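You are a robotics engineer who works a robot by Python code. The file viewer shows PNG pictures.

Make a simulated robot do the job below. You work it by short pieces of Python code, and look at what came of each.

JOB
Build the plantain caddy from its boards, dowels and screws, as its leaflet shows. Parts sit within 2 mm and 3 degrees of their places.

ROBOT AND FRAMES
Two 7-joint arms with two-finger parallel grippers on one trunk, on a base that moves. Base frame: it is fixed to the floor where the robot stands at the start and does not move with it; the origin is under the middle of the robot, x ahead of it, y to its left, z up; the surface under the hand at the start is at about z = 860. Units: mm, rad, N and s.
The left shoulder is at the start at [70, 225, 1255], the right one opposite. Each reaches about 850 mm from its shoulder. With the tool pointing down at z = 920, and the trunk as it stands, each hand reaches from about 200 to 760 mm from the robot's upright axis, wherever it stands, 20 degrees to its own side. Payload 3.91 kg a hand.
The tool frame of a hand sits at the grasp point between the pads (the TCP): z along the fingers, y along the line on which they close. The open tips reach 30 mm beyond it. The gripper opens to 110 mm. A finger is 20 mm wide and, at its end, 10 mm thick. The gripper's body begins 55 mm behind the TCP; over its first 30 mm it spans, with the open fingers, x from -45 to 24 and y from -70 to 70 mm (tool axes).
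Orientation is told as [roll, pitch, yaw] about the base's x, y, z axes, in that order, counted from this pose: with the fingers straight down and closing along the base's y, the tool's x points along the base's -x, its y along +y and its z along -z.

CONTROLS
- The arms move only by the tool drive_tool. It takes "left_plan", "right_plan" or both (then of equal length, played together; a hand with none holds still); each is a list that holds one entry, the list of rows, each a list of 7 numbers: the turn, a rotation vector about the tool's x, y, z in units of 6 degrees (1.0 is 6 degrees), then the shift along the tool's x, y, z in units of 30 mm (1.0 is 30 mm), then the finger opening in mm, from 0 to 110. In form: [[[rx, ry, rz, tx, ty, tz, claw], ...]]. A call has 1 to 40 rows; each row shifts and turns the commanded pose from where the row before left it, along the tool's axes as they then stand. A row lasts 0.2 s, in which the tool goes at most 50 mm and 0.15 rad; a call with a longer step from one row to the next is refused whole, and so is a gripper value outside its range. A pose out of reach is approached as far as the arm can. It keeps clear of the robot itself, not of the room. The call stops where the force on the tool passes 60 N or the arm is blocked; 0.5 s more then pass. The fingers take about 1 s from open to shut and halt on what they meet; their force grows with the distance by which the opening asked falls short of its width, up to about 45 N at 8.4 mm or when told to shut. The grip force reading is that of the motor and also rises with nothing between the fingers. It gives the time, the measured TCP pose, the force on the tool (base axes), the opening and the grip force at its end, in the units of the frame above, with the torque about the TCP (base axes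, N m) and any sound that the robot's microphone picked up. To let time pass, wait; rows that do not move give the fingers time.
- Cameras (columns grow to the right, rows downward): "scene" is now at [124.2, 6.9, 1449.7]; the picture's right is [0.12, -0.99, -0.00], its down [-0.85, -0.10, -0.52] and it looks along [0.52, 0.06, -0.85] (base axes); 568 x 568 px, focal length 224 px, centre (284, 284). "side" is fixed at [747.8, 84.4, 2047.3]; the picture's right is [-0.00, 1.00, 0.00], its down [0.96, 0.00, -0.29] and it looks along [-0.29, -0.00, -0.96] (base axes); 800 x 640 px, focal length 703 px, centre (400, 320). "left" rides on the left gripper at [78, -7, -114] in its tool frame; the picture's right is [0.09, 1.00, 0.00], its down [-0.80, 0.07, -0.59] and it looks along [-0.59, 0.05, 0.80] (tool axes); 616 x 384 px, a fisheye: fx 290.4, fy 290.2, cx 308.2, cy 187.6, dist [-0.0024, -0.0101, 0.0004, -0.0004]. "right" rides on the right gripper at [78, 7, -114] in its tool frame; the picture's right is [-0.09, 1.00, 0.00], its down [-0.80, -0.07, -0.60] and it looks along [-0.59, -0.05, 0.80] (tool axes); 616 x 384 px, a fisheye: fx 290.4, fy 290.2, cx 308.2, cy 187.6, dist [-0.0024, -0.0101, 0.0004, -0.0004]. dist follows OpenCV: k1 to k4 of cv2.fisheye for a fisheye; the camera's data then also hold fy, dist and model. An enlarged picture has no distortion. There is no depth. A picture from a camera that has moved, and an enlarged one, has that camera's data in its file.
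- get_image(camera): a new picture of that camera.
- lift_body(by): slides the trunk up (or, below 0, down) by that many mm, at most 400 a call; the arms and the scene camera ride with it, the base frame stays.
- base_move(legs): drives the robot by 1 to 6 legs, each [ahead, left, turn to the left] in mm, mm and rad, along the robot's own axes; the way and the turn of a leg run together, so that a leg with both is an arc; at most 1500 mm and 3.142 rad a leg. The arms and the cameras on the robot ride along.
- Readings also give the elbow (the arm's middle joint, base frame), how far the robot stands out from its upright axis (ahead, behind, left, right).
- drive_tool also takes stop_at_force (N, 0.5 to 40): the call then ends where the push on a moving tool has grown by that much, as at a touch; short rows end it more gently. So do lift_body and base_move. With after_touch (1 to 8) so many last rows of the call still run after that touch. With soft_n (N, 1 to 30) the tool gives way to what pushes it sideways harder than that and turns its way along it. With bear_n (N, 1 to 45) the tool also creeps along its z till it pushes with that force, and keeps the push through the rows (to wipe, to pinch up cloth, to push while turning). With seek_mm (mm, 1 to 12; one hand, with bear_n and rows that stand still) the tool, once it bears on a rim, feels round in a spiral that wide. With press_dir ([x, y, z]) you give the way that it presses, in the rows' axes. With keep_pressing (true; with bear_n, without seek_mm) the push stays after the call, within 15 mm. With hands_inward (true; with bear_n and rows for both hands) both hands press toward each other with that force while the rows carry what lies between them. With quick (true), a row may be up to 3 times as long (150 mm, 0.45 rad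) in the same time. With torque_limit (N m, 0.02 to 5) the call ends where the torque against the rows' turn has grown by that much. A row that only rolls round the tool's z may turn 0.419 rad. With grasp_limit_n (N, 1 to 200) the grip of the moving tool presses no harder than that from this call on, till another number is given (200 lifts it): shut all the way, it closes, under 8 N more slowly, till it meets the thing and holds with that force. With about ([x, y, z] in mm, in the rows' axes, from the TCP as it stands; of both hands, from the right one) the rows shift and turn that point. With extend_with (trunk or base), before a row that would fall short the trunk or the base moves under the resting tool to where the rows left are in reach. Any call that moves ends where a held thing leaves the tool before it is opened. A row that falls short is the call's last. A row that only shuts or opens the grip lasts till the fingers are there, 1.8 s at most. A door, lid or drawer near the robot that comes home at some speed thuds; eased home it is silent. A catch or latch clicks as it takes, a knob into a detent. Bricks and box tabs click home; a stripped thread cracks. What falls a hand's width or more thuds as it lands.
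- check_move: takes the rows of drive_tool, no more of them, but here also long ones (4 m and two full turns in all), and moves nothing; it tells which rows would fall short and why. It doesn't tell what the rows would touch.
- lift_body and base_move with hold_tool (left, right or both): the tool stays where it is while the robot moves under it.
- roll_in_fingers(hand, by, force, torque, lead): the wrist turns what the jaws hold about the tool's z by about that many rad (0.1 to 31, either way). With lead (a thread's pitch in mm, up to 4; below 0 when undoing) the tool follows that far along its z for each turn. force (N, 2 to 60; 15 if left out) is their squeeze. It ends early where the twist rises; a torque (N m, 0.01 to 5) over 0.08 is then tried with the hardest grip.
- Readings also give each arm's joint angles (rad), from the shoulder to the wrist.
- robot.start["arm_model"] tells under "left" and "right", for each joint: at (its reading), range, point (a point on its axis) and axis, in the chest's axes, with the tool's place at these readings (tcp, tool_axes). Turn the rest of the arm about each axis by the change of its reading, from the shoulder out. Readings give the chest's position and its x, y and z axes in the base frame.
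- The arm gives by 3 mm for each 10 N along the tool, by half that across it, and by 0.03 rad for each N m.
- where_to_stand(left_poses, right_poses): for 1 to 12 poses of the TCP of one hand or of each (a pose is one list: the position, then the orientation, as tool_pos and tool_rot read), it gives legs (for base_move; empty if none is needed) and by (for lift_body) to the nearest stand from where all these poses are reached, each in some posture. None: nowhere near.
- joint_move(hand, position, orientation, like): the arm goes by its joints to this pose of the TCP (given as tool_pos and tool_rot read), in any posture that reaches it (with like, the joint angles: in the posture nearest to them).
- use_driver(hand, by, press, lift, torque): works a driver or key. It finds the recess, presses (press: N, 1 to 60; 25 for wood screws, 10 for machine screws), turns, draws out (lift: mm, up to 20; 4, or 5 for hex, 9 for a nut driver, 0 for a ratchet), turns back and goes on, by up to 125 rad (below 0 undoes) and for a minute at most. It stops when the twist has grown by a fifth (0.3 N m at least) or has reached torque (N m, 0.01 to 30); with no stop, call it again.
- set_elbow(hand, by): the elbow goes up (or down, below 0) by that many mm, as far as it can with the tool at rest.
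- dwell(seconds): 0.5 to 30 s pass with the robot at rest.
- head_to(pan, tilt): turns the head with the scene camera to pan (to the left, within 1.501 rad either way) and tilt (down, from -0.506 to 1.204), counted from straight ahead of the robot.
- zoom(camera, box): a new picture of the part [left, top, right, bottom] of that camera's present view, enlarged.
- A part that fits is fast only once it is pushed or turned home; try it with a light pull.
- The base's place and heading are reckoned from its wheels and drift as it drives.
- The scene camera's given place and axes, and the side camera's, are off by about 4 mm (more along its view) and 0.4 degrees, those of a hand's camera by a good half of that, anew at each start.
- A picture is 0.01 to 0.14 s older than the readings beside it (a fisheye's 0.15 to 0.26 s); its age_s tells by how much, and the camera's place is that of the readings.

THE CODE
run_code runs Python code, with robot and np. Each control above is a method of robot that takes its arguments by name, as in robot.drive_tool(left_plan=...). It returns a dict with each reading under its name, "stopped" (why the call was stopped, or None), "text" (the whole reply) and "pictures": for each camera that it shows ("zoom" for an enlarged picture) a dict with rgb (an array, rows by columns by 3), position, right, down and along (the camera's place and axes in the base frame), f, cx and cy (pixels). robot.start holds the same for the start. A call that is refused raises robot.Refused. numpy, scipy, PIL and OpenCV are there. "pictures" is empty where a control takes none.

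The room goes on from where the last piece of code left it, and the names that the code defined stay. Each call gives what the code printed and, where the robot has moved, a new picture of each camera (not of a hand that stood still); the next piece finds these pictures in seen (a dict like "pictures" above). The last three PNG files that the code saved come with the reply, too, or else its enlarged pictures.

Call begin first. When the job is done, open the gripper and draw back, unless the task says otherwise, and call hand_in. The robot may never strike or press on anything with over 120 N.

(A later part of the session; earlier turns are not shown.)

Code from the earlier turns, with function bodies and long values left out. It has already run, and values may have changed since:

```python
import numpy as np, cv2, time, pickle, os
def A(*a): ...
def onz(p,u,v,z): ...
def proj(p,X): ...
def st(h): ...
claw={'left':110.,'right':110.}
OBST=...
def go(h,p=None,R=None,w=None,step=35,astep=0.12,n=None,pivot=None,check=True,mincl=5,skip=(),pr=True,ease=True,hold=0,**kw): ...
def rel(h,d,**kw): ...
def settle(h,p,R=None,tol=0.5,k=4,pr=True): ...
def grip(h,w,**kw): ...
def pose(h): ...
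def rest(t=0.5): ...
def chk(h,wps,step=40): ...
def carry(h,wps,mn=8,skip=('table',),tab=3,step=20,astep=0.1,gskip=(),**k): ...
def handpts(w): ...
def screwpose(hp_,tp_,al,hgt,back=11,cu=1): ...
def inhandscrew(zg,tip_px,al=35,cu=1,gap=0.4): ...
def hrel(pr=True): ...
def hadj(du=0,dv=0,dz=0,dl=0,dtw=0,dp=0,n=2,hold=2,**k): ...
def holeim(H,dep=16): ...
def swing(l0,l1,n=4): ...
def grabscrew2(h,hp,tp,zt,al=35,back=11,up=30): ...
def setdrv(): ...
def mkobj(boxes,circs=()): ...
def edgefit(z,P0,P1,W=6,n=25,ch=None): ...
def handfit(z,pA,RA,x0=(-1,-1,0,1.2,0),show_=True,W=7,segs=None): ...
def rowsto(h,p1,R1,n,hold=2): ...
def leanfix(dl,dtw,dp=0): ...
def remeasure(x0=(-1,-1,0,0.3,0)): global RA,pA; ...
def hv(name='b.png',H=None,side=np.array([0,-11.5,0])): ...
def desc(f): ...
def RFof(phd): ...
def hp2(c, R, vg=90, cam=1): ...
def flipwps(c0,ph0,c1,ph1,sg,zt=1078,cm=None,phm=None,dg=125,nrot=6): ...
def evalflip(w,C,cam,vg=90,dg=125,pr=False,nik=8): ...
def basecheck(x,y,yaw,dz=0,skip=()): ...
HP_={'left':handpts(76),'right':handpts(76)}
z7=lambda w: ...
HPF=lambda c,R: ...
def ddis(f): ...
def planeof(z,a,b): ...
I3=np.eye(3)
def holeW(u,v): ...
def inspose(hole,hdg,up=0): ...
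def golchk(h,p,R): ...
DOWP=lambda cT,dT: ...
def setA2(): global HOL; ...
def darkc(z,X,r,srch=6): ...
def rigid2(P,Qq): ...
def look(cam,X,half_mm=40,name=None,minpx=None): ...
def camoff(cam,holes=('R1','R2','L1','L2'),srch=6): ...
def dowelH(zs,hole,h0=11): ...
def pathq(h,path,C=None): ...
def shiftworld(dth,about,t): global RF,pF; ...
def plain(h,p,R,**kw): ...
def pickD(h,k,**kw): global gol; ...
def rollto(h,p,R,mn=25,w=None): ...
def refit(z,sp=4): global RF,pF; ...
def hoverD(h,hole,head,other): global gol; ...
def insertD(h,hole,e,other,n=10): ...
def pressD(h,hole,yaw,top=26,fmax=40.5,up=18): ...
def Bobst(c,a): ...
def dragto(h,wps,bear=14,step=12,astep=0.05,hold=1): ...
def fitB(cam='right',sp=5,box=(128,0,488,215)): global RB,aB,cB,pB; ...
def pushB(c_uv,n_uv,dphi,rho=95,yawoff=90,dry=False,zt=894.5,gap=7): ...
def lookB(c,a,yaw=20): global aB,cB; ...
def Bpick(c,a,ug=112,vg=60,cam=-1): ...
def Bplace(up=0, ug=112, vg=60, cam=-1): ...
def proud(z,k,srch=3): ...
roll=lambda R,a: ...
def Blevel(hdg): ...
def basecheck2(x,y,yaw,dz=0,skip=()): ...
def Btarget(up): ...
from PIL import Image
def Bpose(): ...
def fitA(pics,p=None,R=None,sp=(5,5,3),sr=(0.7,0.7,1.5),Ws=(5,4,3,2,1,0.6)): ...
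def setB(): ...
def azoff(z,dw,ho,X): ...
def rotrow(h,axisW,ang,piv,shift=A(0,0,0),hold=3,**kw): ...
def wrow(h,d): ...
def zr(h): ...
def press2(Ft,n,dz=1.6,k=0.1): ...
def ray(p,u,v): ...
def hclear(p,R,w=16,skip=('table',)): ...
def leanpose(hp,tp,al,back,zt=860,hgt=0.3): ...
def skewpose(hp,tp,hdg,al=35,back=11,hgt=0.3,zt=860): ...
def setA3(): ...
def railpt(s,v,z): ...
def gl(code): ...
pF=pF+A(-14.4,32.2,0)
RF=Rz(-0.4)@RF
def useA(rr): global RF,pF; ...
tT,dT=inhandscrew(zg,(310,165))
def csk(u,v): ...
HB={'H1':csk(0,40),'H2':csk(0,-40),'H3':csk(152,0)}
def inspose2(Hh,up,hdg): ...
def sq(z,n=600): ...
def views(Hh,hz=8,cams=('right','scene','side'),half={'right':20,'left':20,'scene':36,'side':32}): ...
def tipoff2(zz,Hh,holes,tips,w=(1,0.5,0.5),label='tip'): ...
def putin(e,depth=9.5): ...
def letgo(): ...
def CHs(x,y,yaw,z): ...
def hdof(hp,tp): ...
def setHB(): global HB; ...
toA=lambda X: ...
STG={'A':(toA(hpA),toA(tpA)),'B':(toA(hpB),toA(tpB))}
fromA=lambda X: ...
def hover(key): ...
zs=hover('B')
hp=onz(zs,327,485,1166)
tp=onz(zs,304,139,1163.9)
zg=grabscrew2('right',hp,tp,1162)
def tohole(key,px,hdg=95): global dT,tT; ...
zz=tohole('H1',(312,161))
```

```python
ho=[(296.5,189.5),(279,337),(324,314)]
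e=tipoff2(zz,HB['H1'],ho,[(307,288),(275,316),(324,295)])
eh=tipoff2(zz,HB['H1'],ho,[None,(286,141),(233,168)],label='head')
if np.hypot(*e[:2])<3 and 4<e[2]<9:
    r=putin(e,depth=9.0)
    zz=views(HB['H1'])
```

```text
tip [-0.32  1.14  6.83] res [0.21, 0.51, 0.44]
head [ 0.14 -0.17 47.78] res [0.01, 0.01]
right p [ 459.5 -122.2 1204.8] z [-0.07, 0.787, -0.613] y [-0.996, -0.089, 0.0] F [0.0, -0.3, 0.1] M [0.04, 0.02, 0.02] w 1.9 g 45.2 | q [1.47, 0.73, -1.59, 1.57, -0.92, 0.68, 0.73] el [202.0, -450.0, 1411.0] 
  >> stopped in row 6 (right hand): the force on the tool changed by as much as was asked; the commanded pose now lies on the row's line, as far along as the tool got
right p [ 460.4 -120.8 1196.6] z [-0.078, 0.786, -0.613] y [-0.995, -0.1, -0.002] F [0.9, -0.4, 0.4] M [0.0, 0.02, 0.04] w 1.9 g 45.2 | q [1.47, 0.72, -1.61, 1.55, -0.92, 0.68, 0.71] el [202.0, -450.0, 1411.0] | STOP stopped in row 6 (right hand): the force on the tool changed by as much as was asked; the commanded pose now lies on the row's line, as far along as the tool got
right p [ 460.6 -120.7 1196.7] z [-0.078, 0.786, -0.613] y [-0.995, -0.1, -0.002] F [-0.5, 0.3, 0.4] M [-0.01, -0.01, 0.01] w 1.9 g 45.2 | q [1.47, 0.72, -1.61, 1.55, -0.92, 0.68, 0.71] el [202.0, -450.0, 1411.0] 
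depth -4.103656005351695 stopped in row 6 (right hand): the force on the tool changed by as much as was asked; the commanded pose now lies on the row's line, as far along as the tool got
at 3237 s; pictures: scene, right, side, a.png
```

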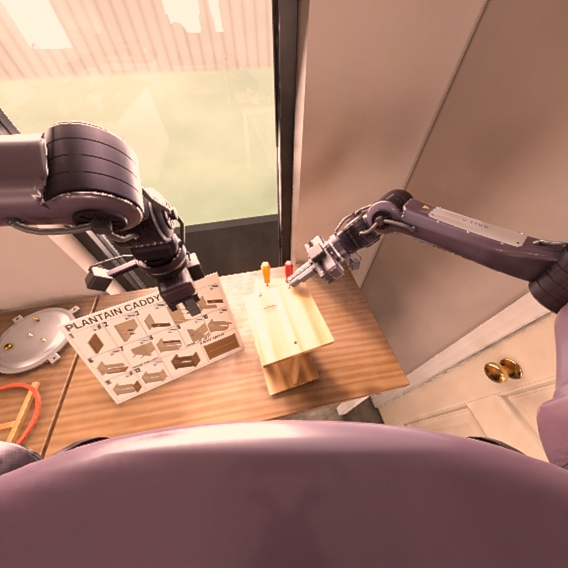

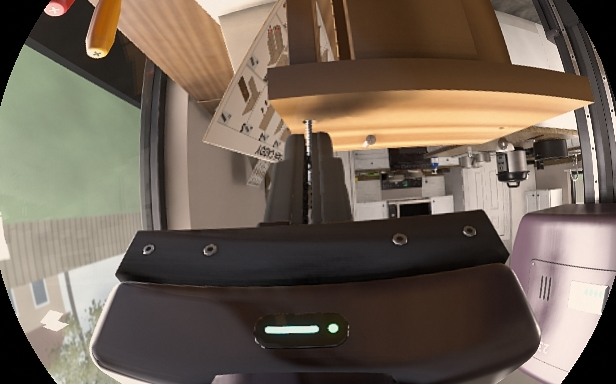

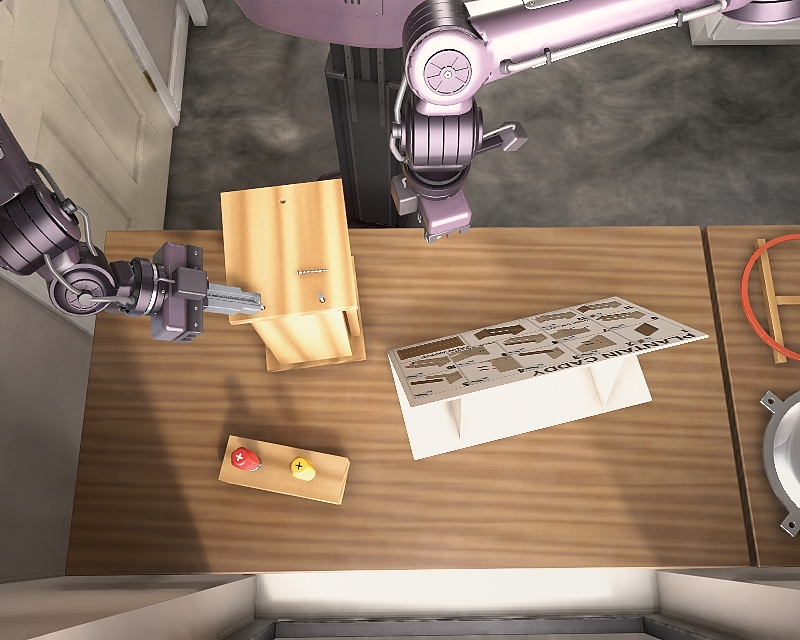

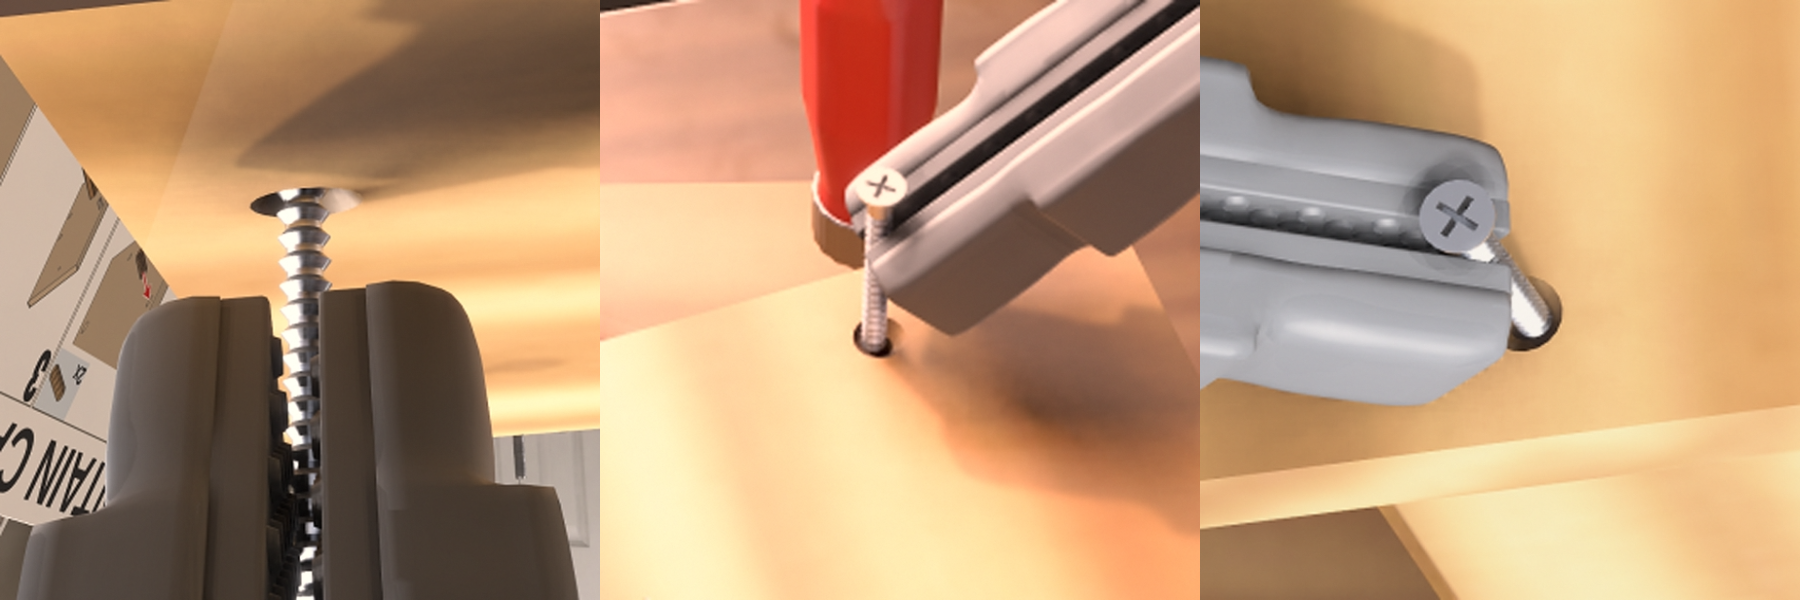

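```python
rel('right',A(0,-0.9,0),n=1,hold=2,check=False)
r=rel('right',A(0,0,-5.3),step=1.8,hold=2,check=False,stop_at_force=4)
rest(0.6); st('right')
zz=views(HB['H1'])
```

```text
right p [ 460.5 -120.7 1196.7] z [-0.078, 0.786, -0.613] y [-0.995, -0.1, -0.002] F [0.9, -0.3, -0.2] M [-0.02, -0.02, -0.01] w 1.9 g 45.0 | q [1.47, 0.72, -1.61, 1.55, -0.92, 0.68, 0.71] el [202.0, -450.0, 1411.0] 
right p [ 460.  -121.5 1190.6] z [-0.08, 0.786, -0.613] y [-0.995, -0.101, -0.001] F [-0.2, -0.7, 0.0] M [-0.06, 0.03, 0.02] w 1.9 g 45.1 | q [1.46, 0.72, -1.61, 1.54, -0.91, 0.68, 0.7] el [202.0, -453.0, 1410.0] 
right p [ 460.  -121.5 1190.6] z [-0.08, 0.786, -0.613] y [-0.995, -0.101, -0.001] F [-1.3, 0.1, -1.1] M [0.01, 0.02, 0.02] w 1.9 g 45.1 | q [1.46, 0.72, -1.61, 1.54, -0.91, 0.68, 0.7] el [202.0, -453.0, 1410.0]
at 3240 s; pictures: scene, right, side, a.png
```

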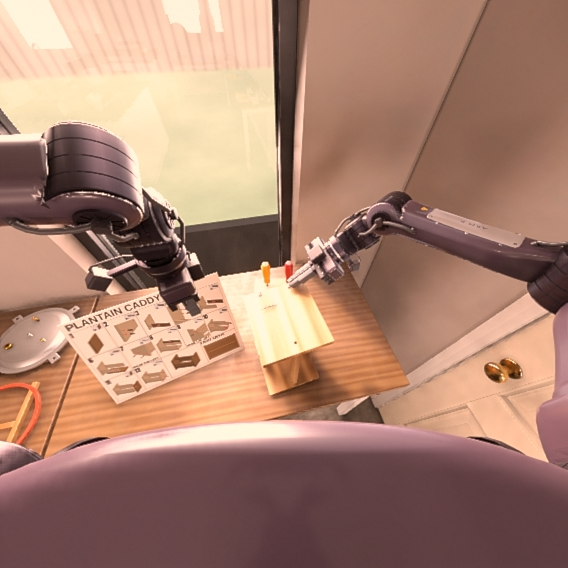

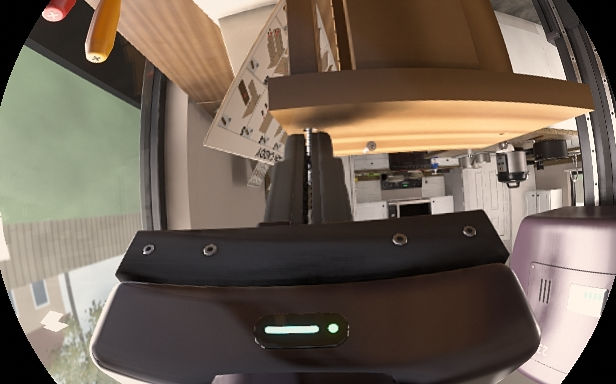

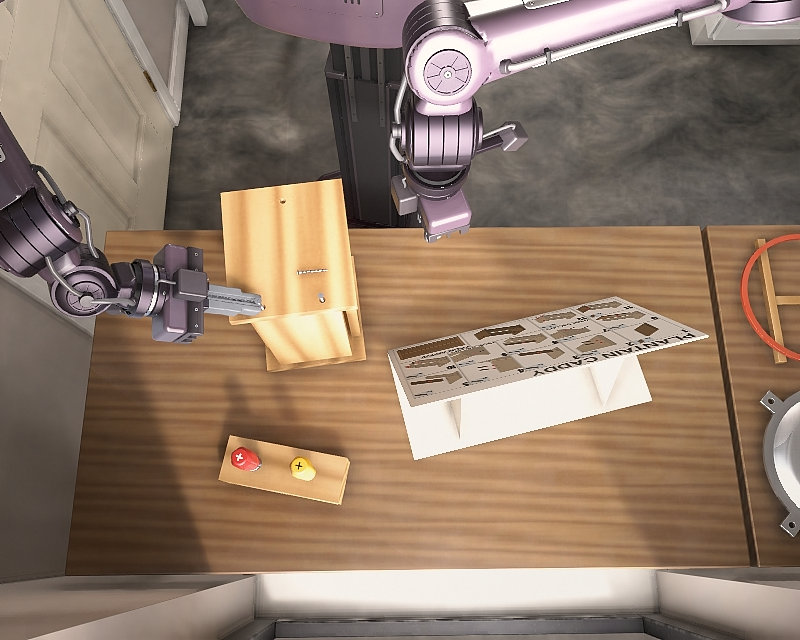

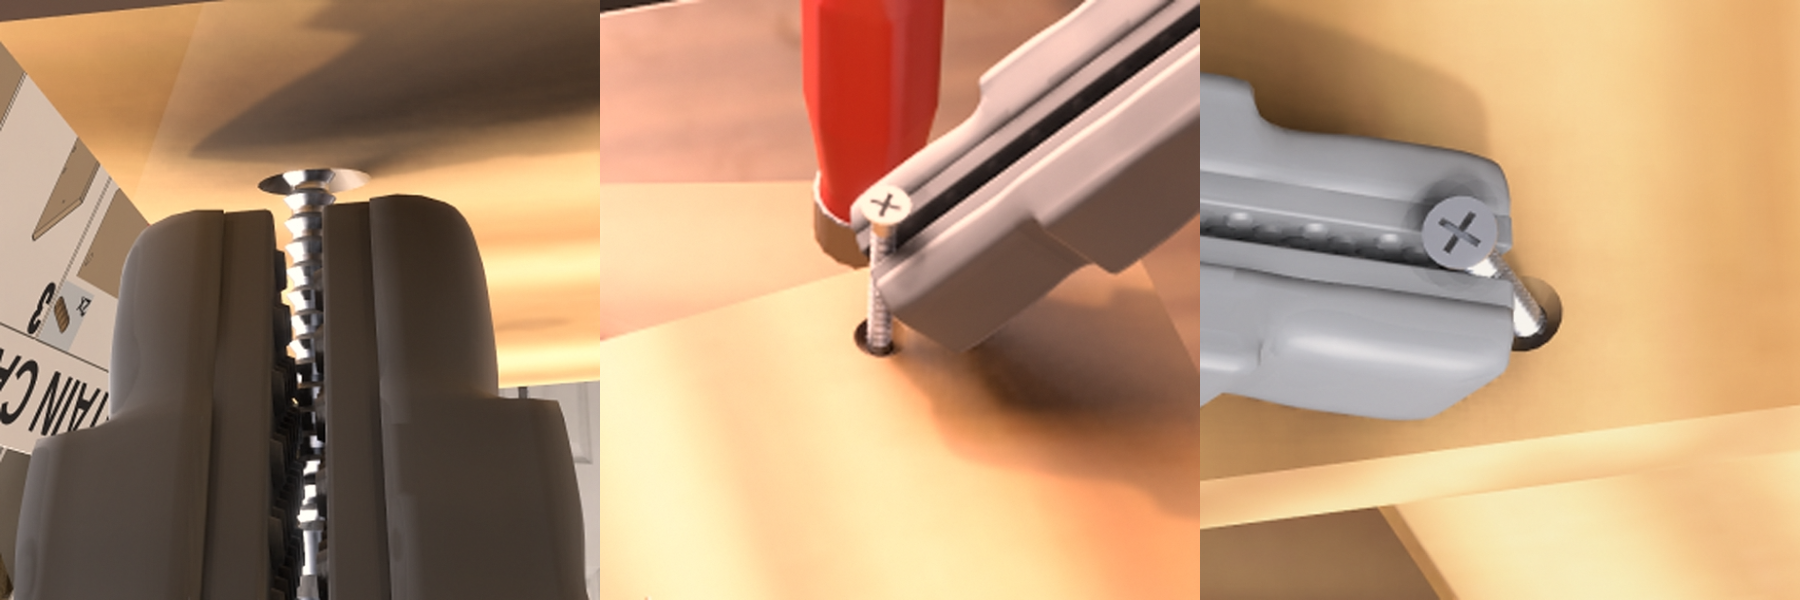

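```python
letgo()
zz=views(HB['H1'],hz=12,half={'right':22,'scene':36,'side':32})
OBST['s1']=(HB['H1']+A(0,0,12),I3,A(5,5,12))
```

```text
right p [ 463.3 -156.1 1227.6] z [-0.078, 0.785, -0.615] y [-0.995, -0.099, 0.001] F [0.4, 0.2, -0.9] M [-0.02, -0.01, 0.03] w 18.2 g 0.1 | q [1.54, 0.78, -1.6, 1.53, -1.0, 0.76, 0.67] el [191.0, -461.0, 1427.0]
at 3246 s; pictures: scene, right, side, a.png
```

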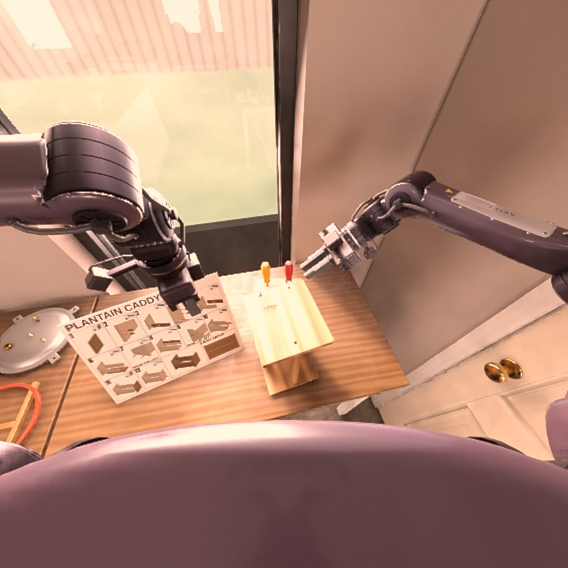

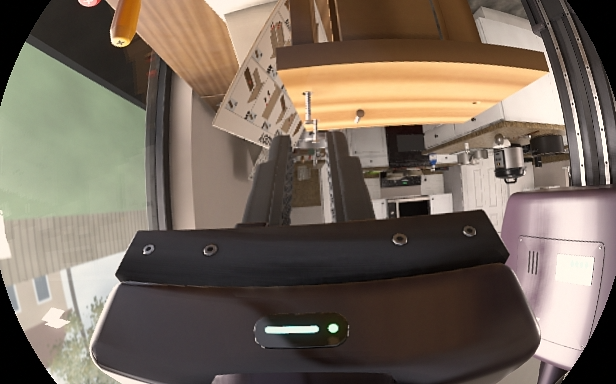

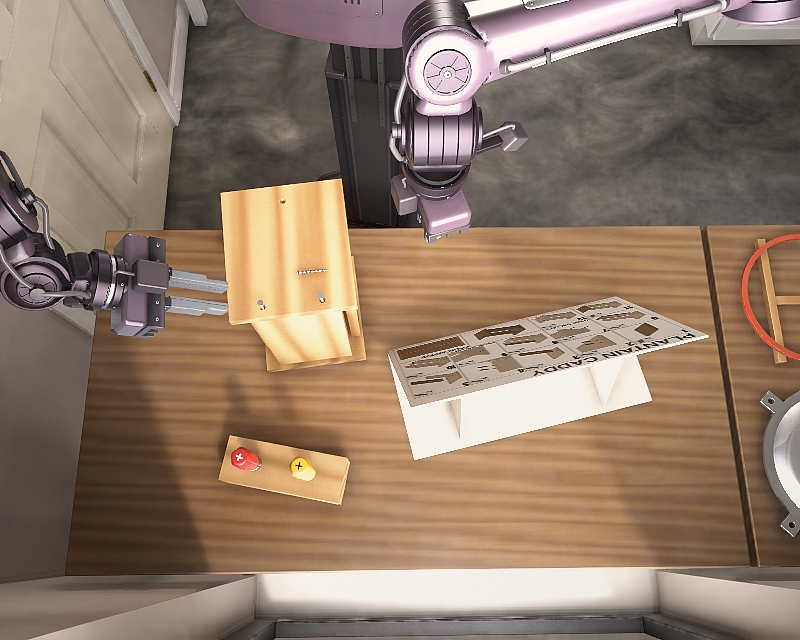

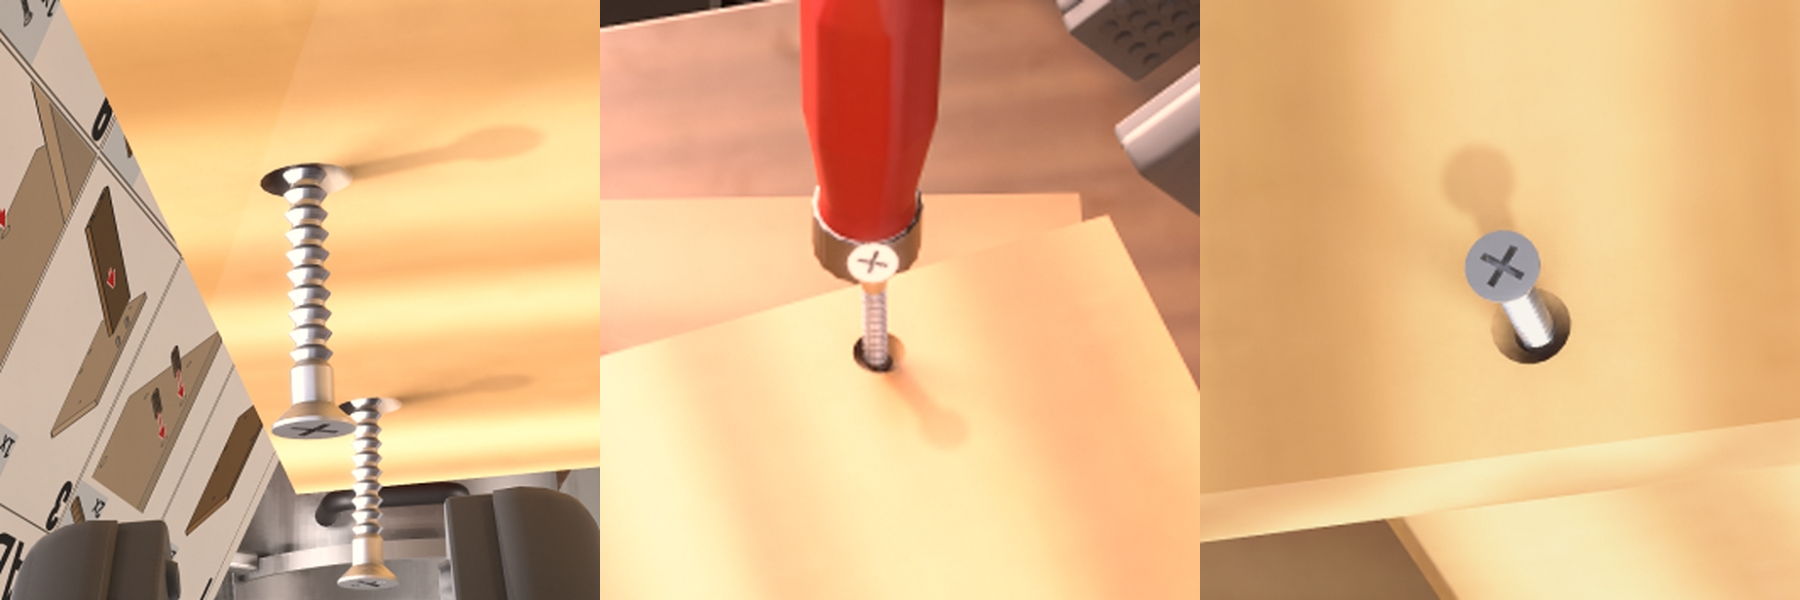

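```python
eh1=tipoff2(zz,HB['H1'],[(307,180),(279,354),(331,325)],[(313,429),(273,262),(302,266)],label='head')
p,R=pose('right')
carry('right',[(p+A(-20,-25,55),R)],mn=10,step=25)
zs=hover('A')
```

```text
head [ 0.95  1.21 22.38] res [0.04, 0.04, 0.09]
gate ([(44, 'B'), (44, 's1'), (60, 'rail1')], 1206)
right p [ 442.1 -181.5 1281.8] z [-0.078, 0.785, -0.615] y [-0.995, -0.099, 0.001] F [0.1, 0.0, -0.4] M [-0.01, 0.0, -0.01] w 18.2 g 0.0 | q [1.63, 0.88, -1.55, 1.62, -1.1, 0.82, 0.69] el [168.0, -482.0, 1447.0] 
[(True, 0.15, np.float64(-3.1665392439166613), -4, (73, 's1'), {'ok': True, 'cl': (113, 'wallR5'), 'sc': 170, 'mg': 0.36}), (False, np.float64(0.020000000000000018), np.float64(-3.116646063262925), 4, (73, 's1'), {'ok': False, 'cl': (113, 'wallR5'), 'sc': 198, 'mg': 0.02})]
right p [ 421.5 -138.8 1280.7] z [-0.069, 0.562, -0.824] y [0.992, 0.126, 0.003] F [0.1, 0.2, -0.1] M [0.0, -0.02, -0.03] w 16.2 g 0.1 | q [2.12, 0.72, -2.08, 1.84, -0.79, 0.75, -2.1] el [173.0, -441.0, 1552.0] 
gate ([(19, 's2'), (26, 'B'), (44, 'botb')], 1188)
right p [ 408.9  -51.  1217.5] z [-0.077, 0.569, -0.819] y [0.991, 0.135, 0.001] F [0.4, -0.8, 0.7] M [0.0, 0.0, -0.02] w 16.2 g 0.1 | q [1.95, 0.53, -2.04, 1.85, -0.64, 0.54, -1.95] el [224.0, -404.0, 1524.0] 
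[325.13 494.9 ] [303.31 153.94]
at 3258 s; pictures: scene, right, side, a.png
```

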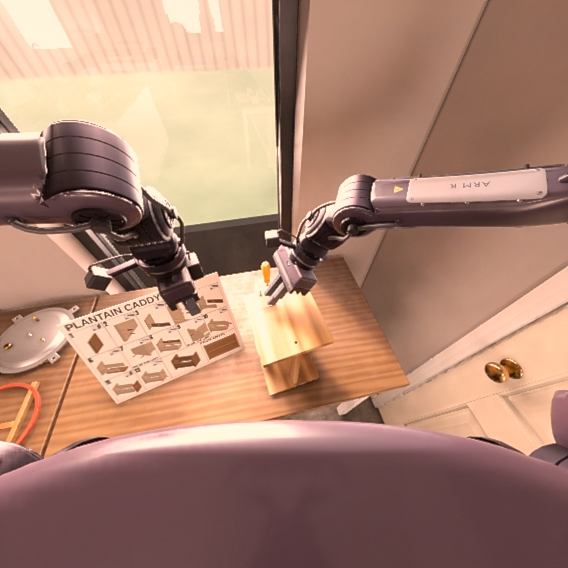

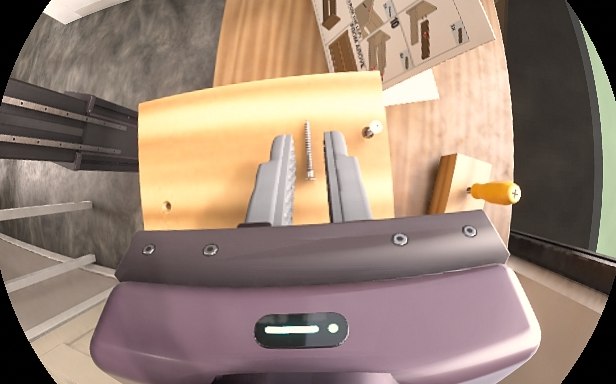

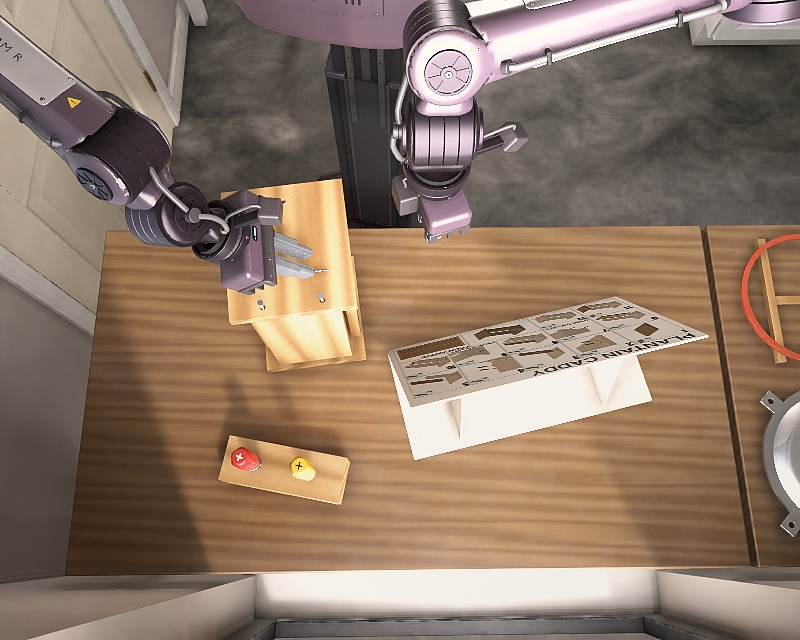

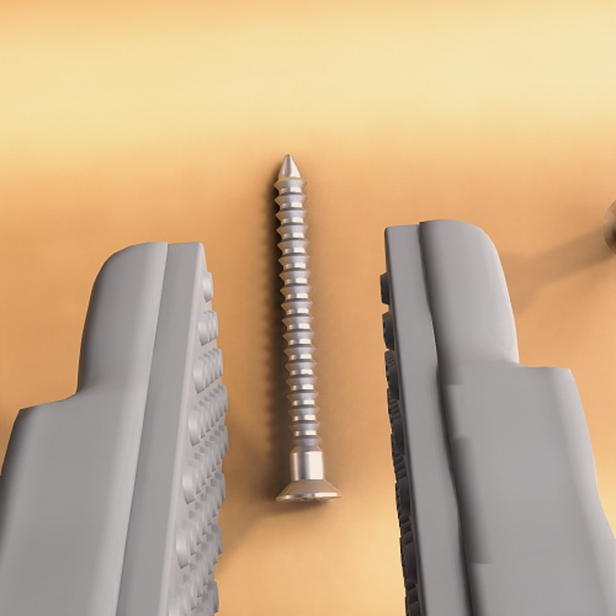

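```python
hp=onz(zs,308,497,1166); tp=onz(zs,289,153,1163.9); print(hp,tp,np.linalg.norm(tp-hp))
pG,RG=screwpose(hp,tp,35,302.5); hc=hclear(pG,RG,16,skip=('table','B')); print(hc)
assert hc[0][0]>8
zg=grabscrew2('right',hp,tp,1162)
st('right')
Image.fromarray(zg['rgb']).save('a.png')
```

```text
[ 406.93  -50.86 1166.  ] [ 402.02  -10.14 1163.9 ] 41.06366118784471
[(19, 's2'), (23, 'botb'), (36, 's1')]
  >> stopped in row 9 (right hand): the force on the tool changed by as much as was asked; the commanded pose now lies on the row's line, as far along as the tool got
right p [ 406.2  -46.6 1192.6] z [-0.076, 0.57, -0.818] y [0.993, 0.118, -0.01] F [-0.5, -0.6, -0.8] M [0.01, 0.01, 0.02] w 16.2 g 0.1 | q [1.9, 0.52, -2.05, 1.84, -0.62, 0.49, -1.96] el [234.0, -402.0, 1511.0] 
right p [ 405.4  -46.8 1193. ] z [-0.068, 0.569, -0.82] y [0.993, 0.117, -0.001] F [-0.6, -0.1, 2.0] M [0.04, 0.04, 0.02] w 2.3 g 45.1 | q [1.9, 0.52, -2.05, 1.85, -0.62, 0.48, -1.96] el [233.0, -405.0, 1512.0] 
right p [ 407.2  -46.6 1221.7] z [-0.067, 0.568, -0.82] y [0.993, 0.117, 0.0] F [-0.5, -0.2, -0.2] M [0.02, -0.02, 0.01] w 2.3 g 45.5 | q [1.95, 0.53, -2.02, 1.87, -0.66, 0.52, -1.93] el [224.0, -408.0, 1527.0] 
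right p [ 407.45  -47.01 1222.13] z [-0.068, 0.568, -0.82] y [0.993, 0.118, -0.001] F [-0.5, -0.2, -0.2] M [0.02, -0.02, 0.01] w 2.3 g 45.5 | q [1.95, 0.53, -2.02, 1.87, -0.66, 0.52, -1.93] el [224.0, -408.0, 1527.0]
at 3266 s; pictures: scene, right, side, a.png
```

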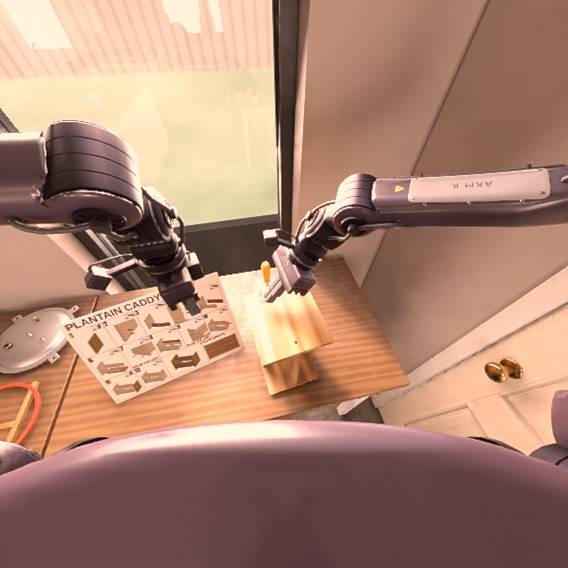

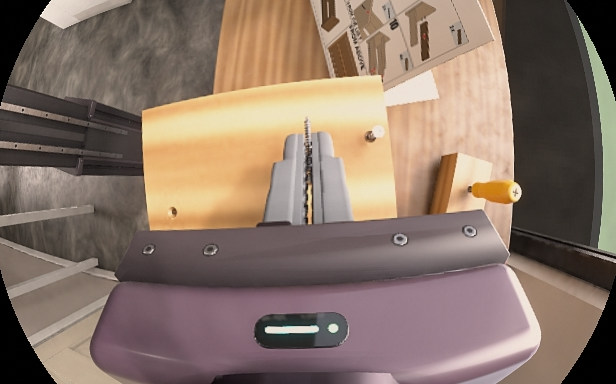

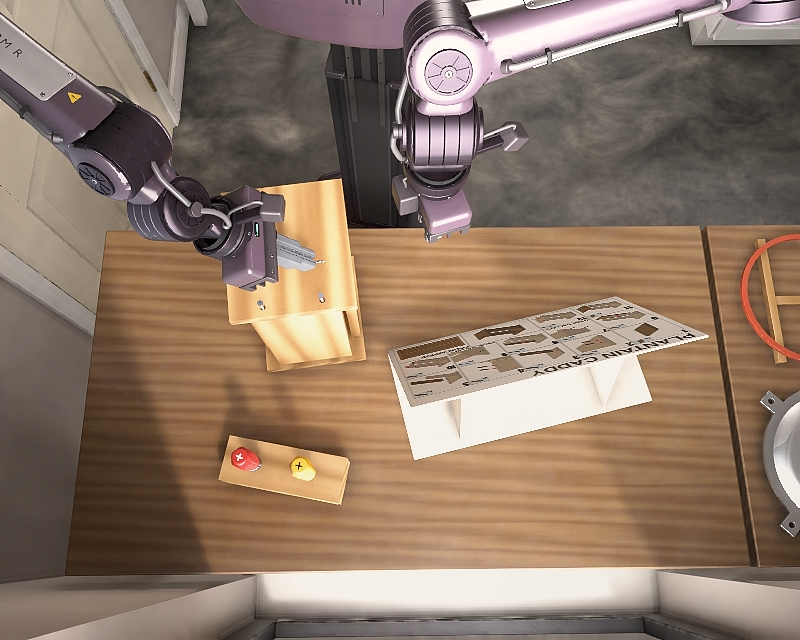

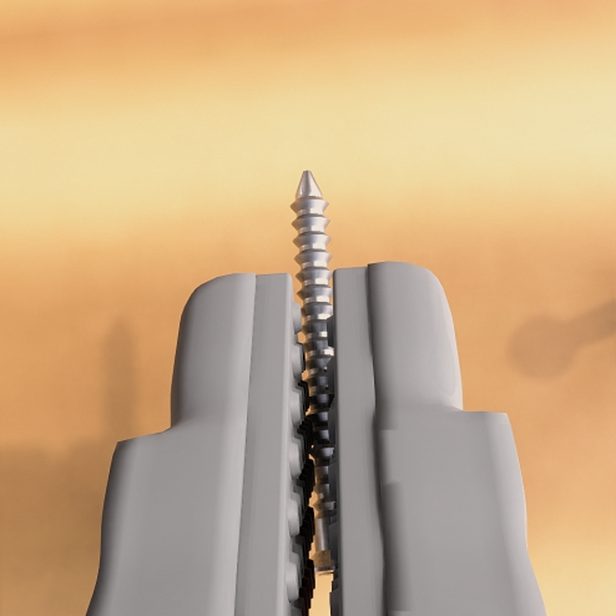

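```python
zz=tohole('H3',(307,171),hdg=98)
```

```text
[13.99 -0.12 44.97] [0.79 0.   0.62]
gate ([(30, 's2'), (34, 'B'), (49, 's1')], 1196)
right p [ 416.6 -116.3 1280.3] z [-0.07, 0.568, -0.82] y [0.993, 0.118, -0.002] F [0.6, 0.9, -0.4] M [0.0, -0.01, 0.03] w 2.3 g 44.4 | q [2.1, 0.69, -2.04, 1.85, -0.77, 0.72, -2.04] el [181.0, -439.0, 1546.0] 
[(True, 0.15, np.float64(-3.1243799586978978), 4, (69, 's1'), {'ok': True, 'cl': (109, 'wallR5'), 'sc': 164, 'mg': 0.31}), (False, np.float64(0.020000000000000018), np.float64(-3.1588053484816885), -4, (69, 's1'), {'ok': False, 'cl': (143, 's115'), 'sc': 160, 'mg': 0.02})]
right p [ 431.4 -200.  1279.1] z [-0.107, 0.785, -0.61] y [-0.991, -0.135, 0.001] F [-0.9, 0.7, -0.7] M [0.03, 0.03, 0.03] w 2.3 g 45.3 | q [1.64, 0.91, -1.57, 1.61, -1.16, 0.87, 0.6] el [160.0, -484.0, 1445.0] 
7 every row is in reach {'ok': True, 'cl': (50, 'B16'), 'sc': 94, 'mg': 0.31}
gate ([(26, 'B'), (42, 'hand'), (79, 'rail1')], 1188)
right p [ 303.9 -104.2 1227.8] z [-0.116, 0.783, -0.611] y [-0.989, -0.145, 0.002] F [-0.3, 0.2, 0.1] M [-0.03, 0.01, 0.0] w 2.3 g 45.0 | q [1.4, 1.09, -1.5, 2.19, -0.87, 0.52, 0.92] el [110.0, -506.0, 1412.0] 
right p [ 304.8 -106.  1205.6] z [-0.105, 0.777, -0.62] y [-0.991, -0.137, -0.003] F [-0.1, 0.0, -0.1] M [-0.03, 0.01, -0.04] w 2.3 g 44.6 | q [1.36, 1.08, -1.52, 2.18, -0.85, 0.47, 0.87] el [108.0, -505.0, 1406.0] 
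right p [ 305.2 -104.2 1206.9] z [-0.11, 0.783, -0.612] y [-0.99, -0.138, 0.001] F [-0.4, -0.3, -0.2] M [0.03, -0.01, 0.01] w 2.3 g 44.5 | q [1.35, 1.08, -1.52, 2.17, -0.85, 0.48, 0.87] el [112.0, -505.0, 1403.0] 
[-0.09  0.65  6.23] [-0.  0. -1.]
[307.06 202.5 ] [313.55 287.53]
[297.   324.75] [294.5 306.8]
[312.3  335.05] [308.89 307.08]
at 3283 s; pictures: scene, right, side, a.png
```

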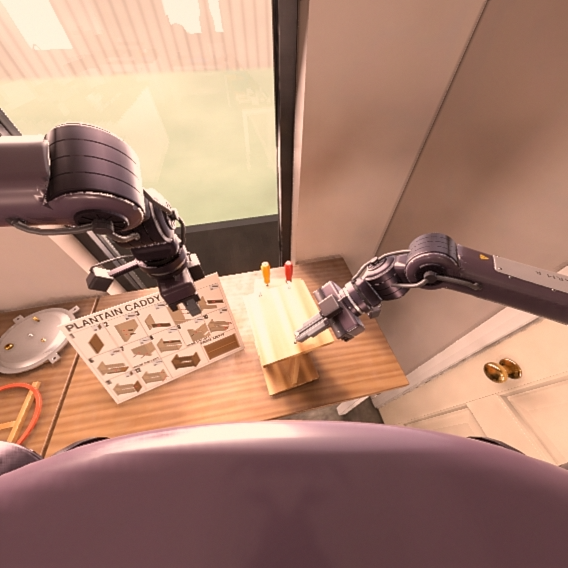

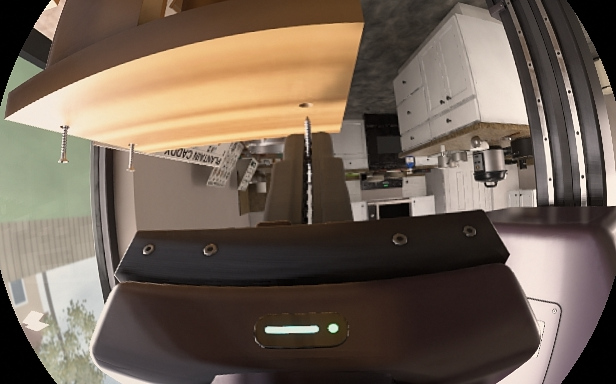

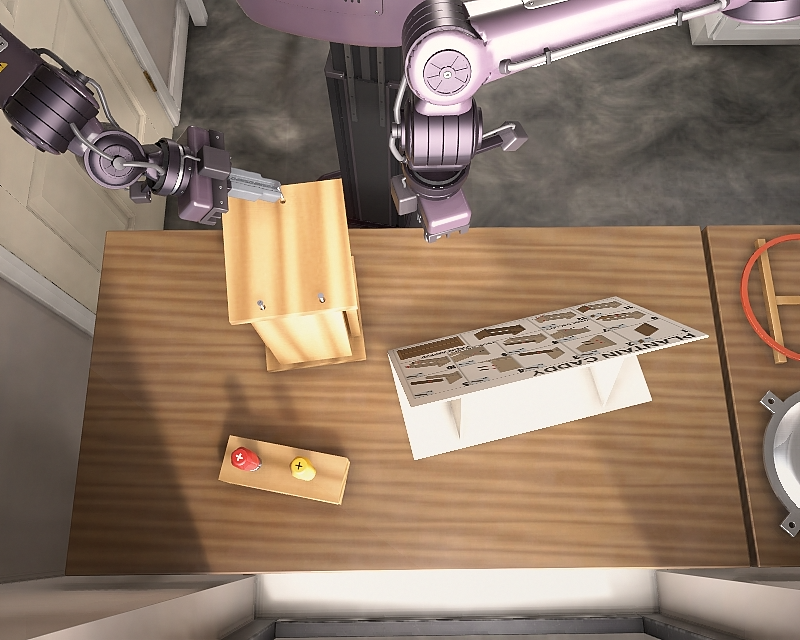

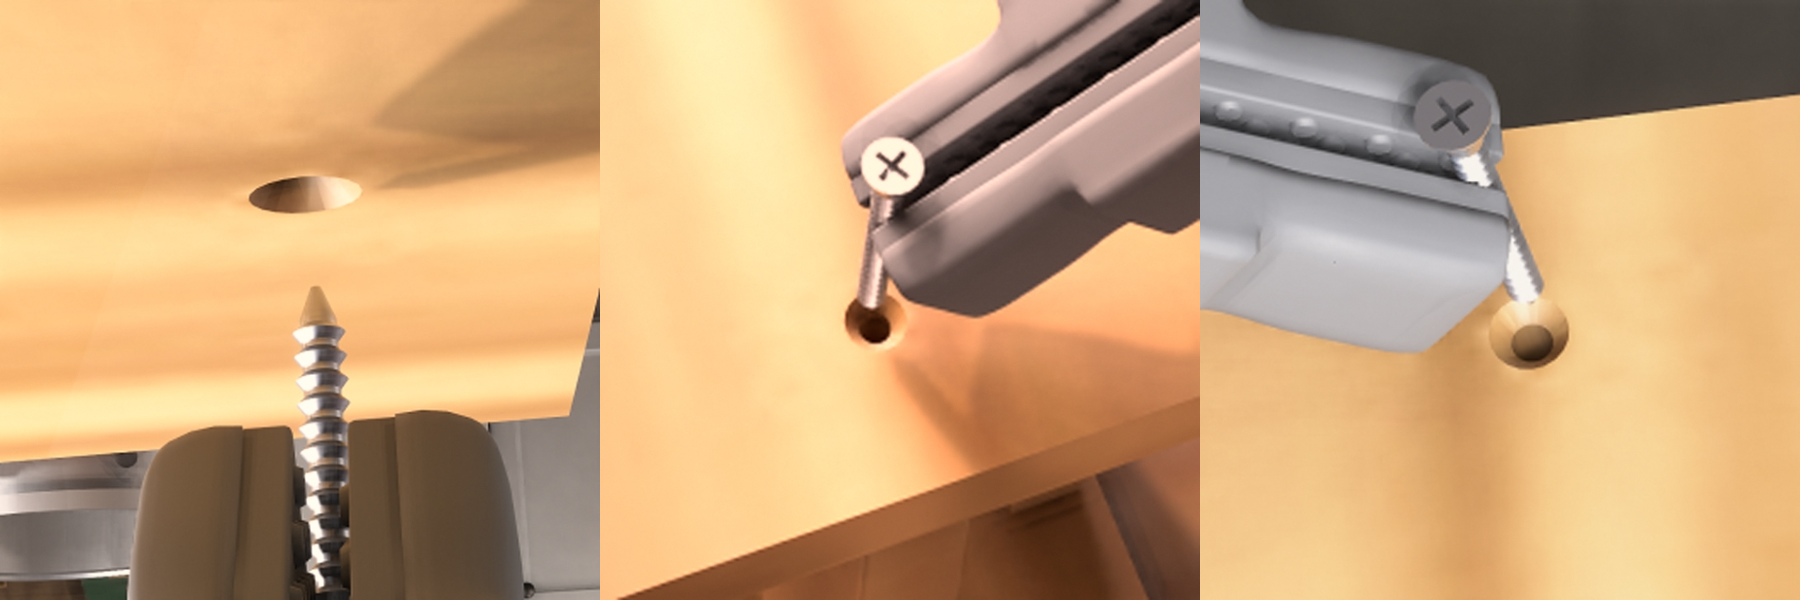

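```python
ho=[(305,194),(276,321),(329,334)]
e=tipoff2(zz,HB['H3'],ho,[(316,286),(271,311),(328,310)])
eh=tipoff2(zz,HB['H3'],ho,[None,(292,165),(252,115)],label='head')
if np.hypot(*e[:2])<3 and 4<e[2]<9:
    r=putin(e,depth=9.0)
    zz=views(HB['H3'])
```

```text
tip [-0.41  1.1   6.33] res [0.3, 0.68, 0.78]
head [-0.32 -0.03 47.41] res [0.09, 0.09]
right p [ 304.5 -105.3 1203.2] z [-0.111, 0.782, -0.614] y [-0.99, -0.139, 0.002] F [-0.1, 0.6, -0.4] M [0.01, -0.01, 0.02] w 2.3 g 45.3 | q [1.35, 1.08, -1.52, 2.17, -0.85, 0.48, 0.86] el [110.0, -503.0, 1402.0] 
right p [ 304.6 -105.5 1192.1] z [-0.114, 0.783, -0.611] y [-0.99, -0.142, 0.003] F [-0.6, 1.3, 0.9] M [0.06, 0.04, -0.01] w 2.3 g 45.5 | q [1.32, 1.07, -1.54, 2.15, -0.84, 0.47, 0.83] el [110.0, -506.0, 1397.0] 
right p [ 304.6 -105.5 1192.1] z [-0.114, 0.783, -0.611] y [-0.99, -0.142, 0.003] F [-0.8, 0.1, 0.7] M [0.01, 0.05, 0.02] w 2.3 g 44.8 | q [1.32, 1.07, -1.54, 2.15, -0.84, 0.47, 0.83] el [110.0, -506.0, 1397.0] 
depth -8.465477588048543 None
at 3288 s; pictures: scene, right, side, a.png
```

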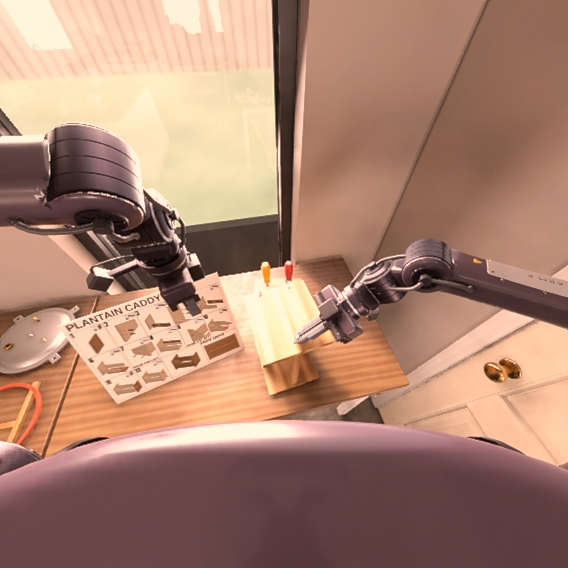

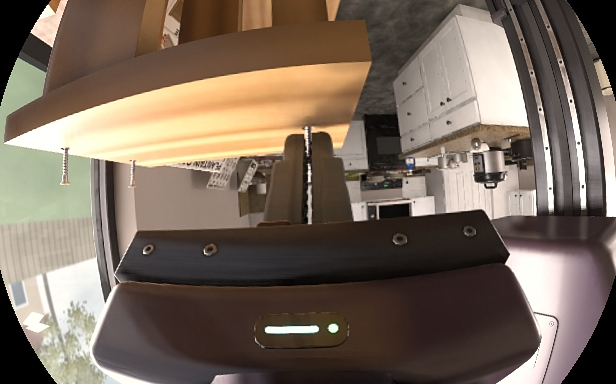

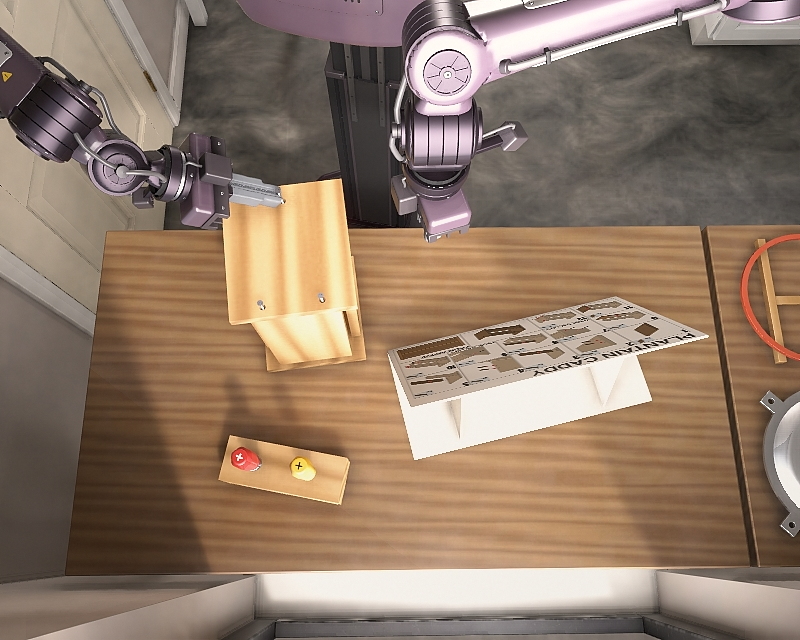

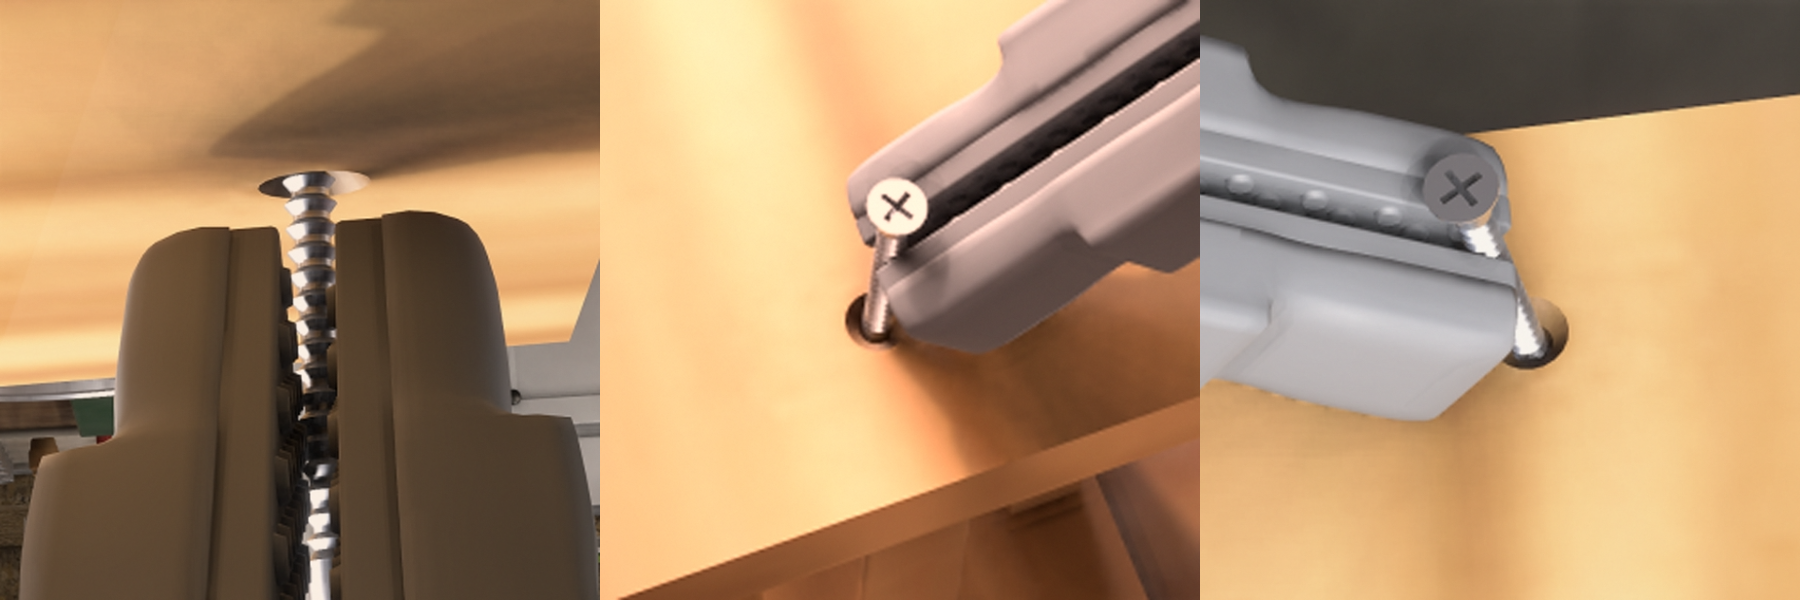

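```python
letgo()
zz=views(HB['H3'],hz=12,half={'right':22,'scene':36,'side':32})
OBST['s3']=(HB['H3']+A(0,0,12),I3,A(5,5,12))
```

```text
right p [ 308.8 -139.5 1227.1] z [-0.109, 0.78, -0.616] y [-0.99, -0.141, -0.003] F [0.4, 0.4, -0.4] M [0.03, -0.01, 0.01] w 17.9 g 0.0 | q [1.44, 1.17, -1.53, 2.16, -0.9, 0.6, 0.84] el [87.0, -514.0, 1420.0]
at 3294 s; pictures: scene, right, side, a.png
```

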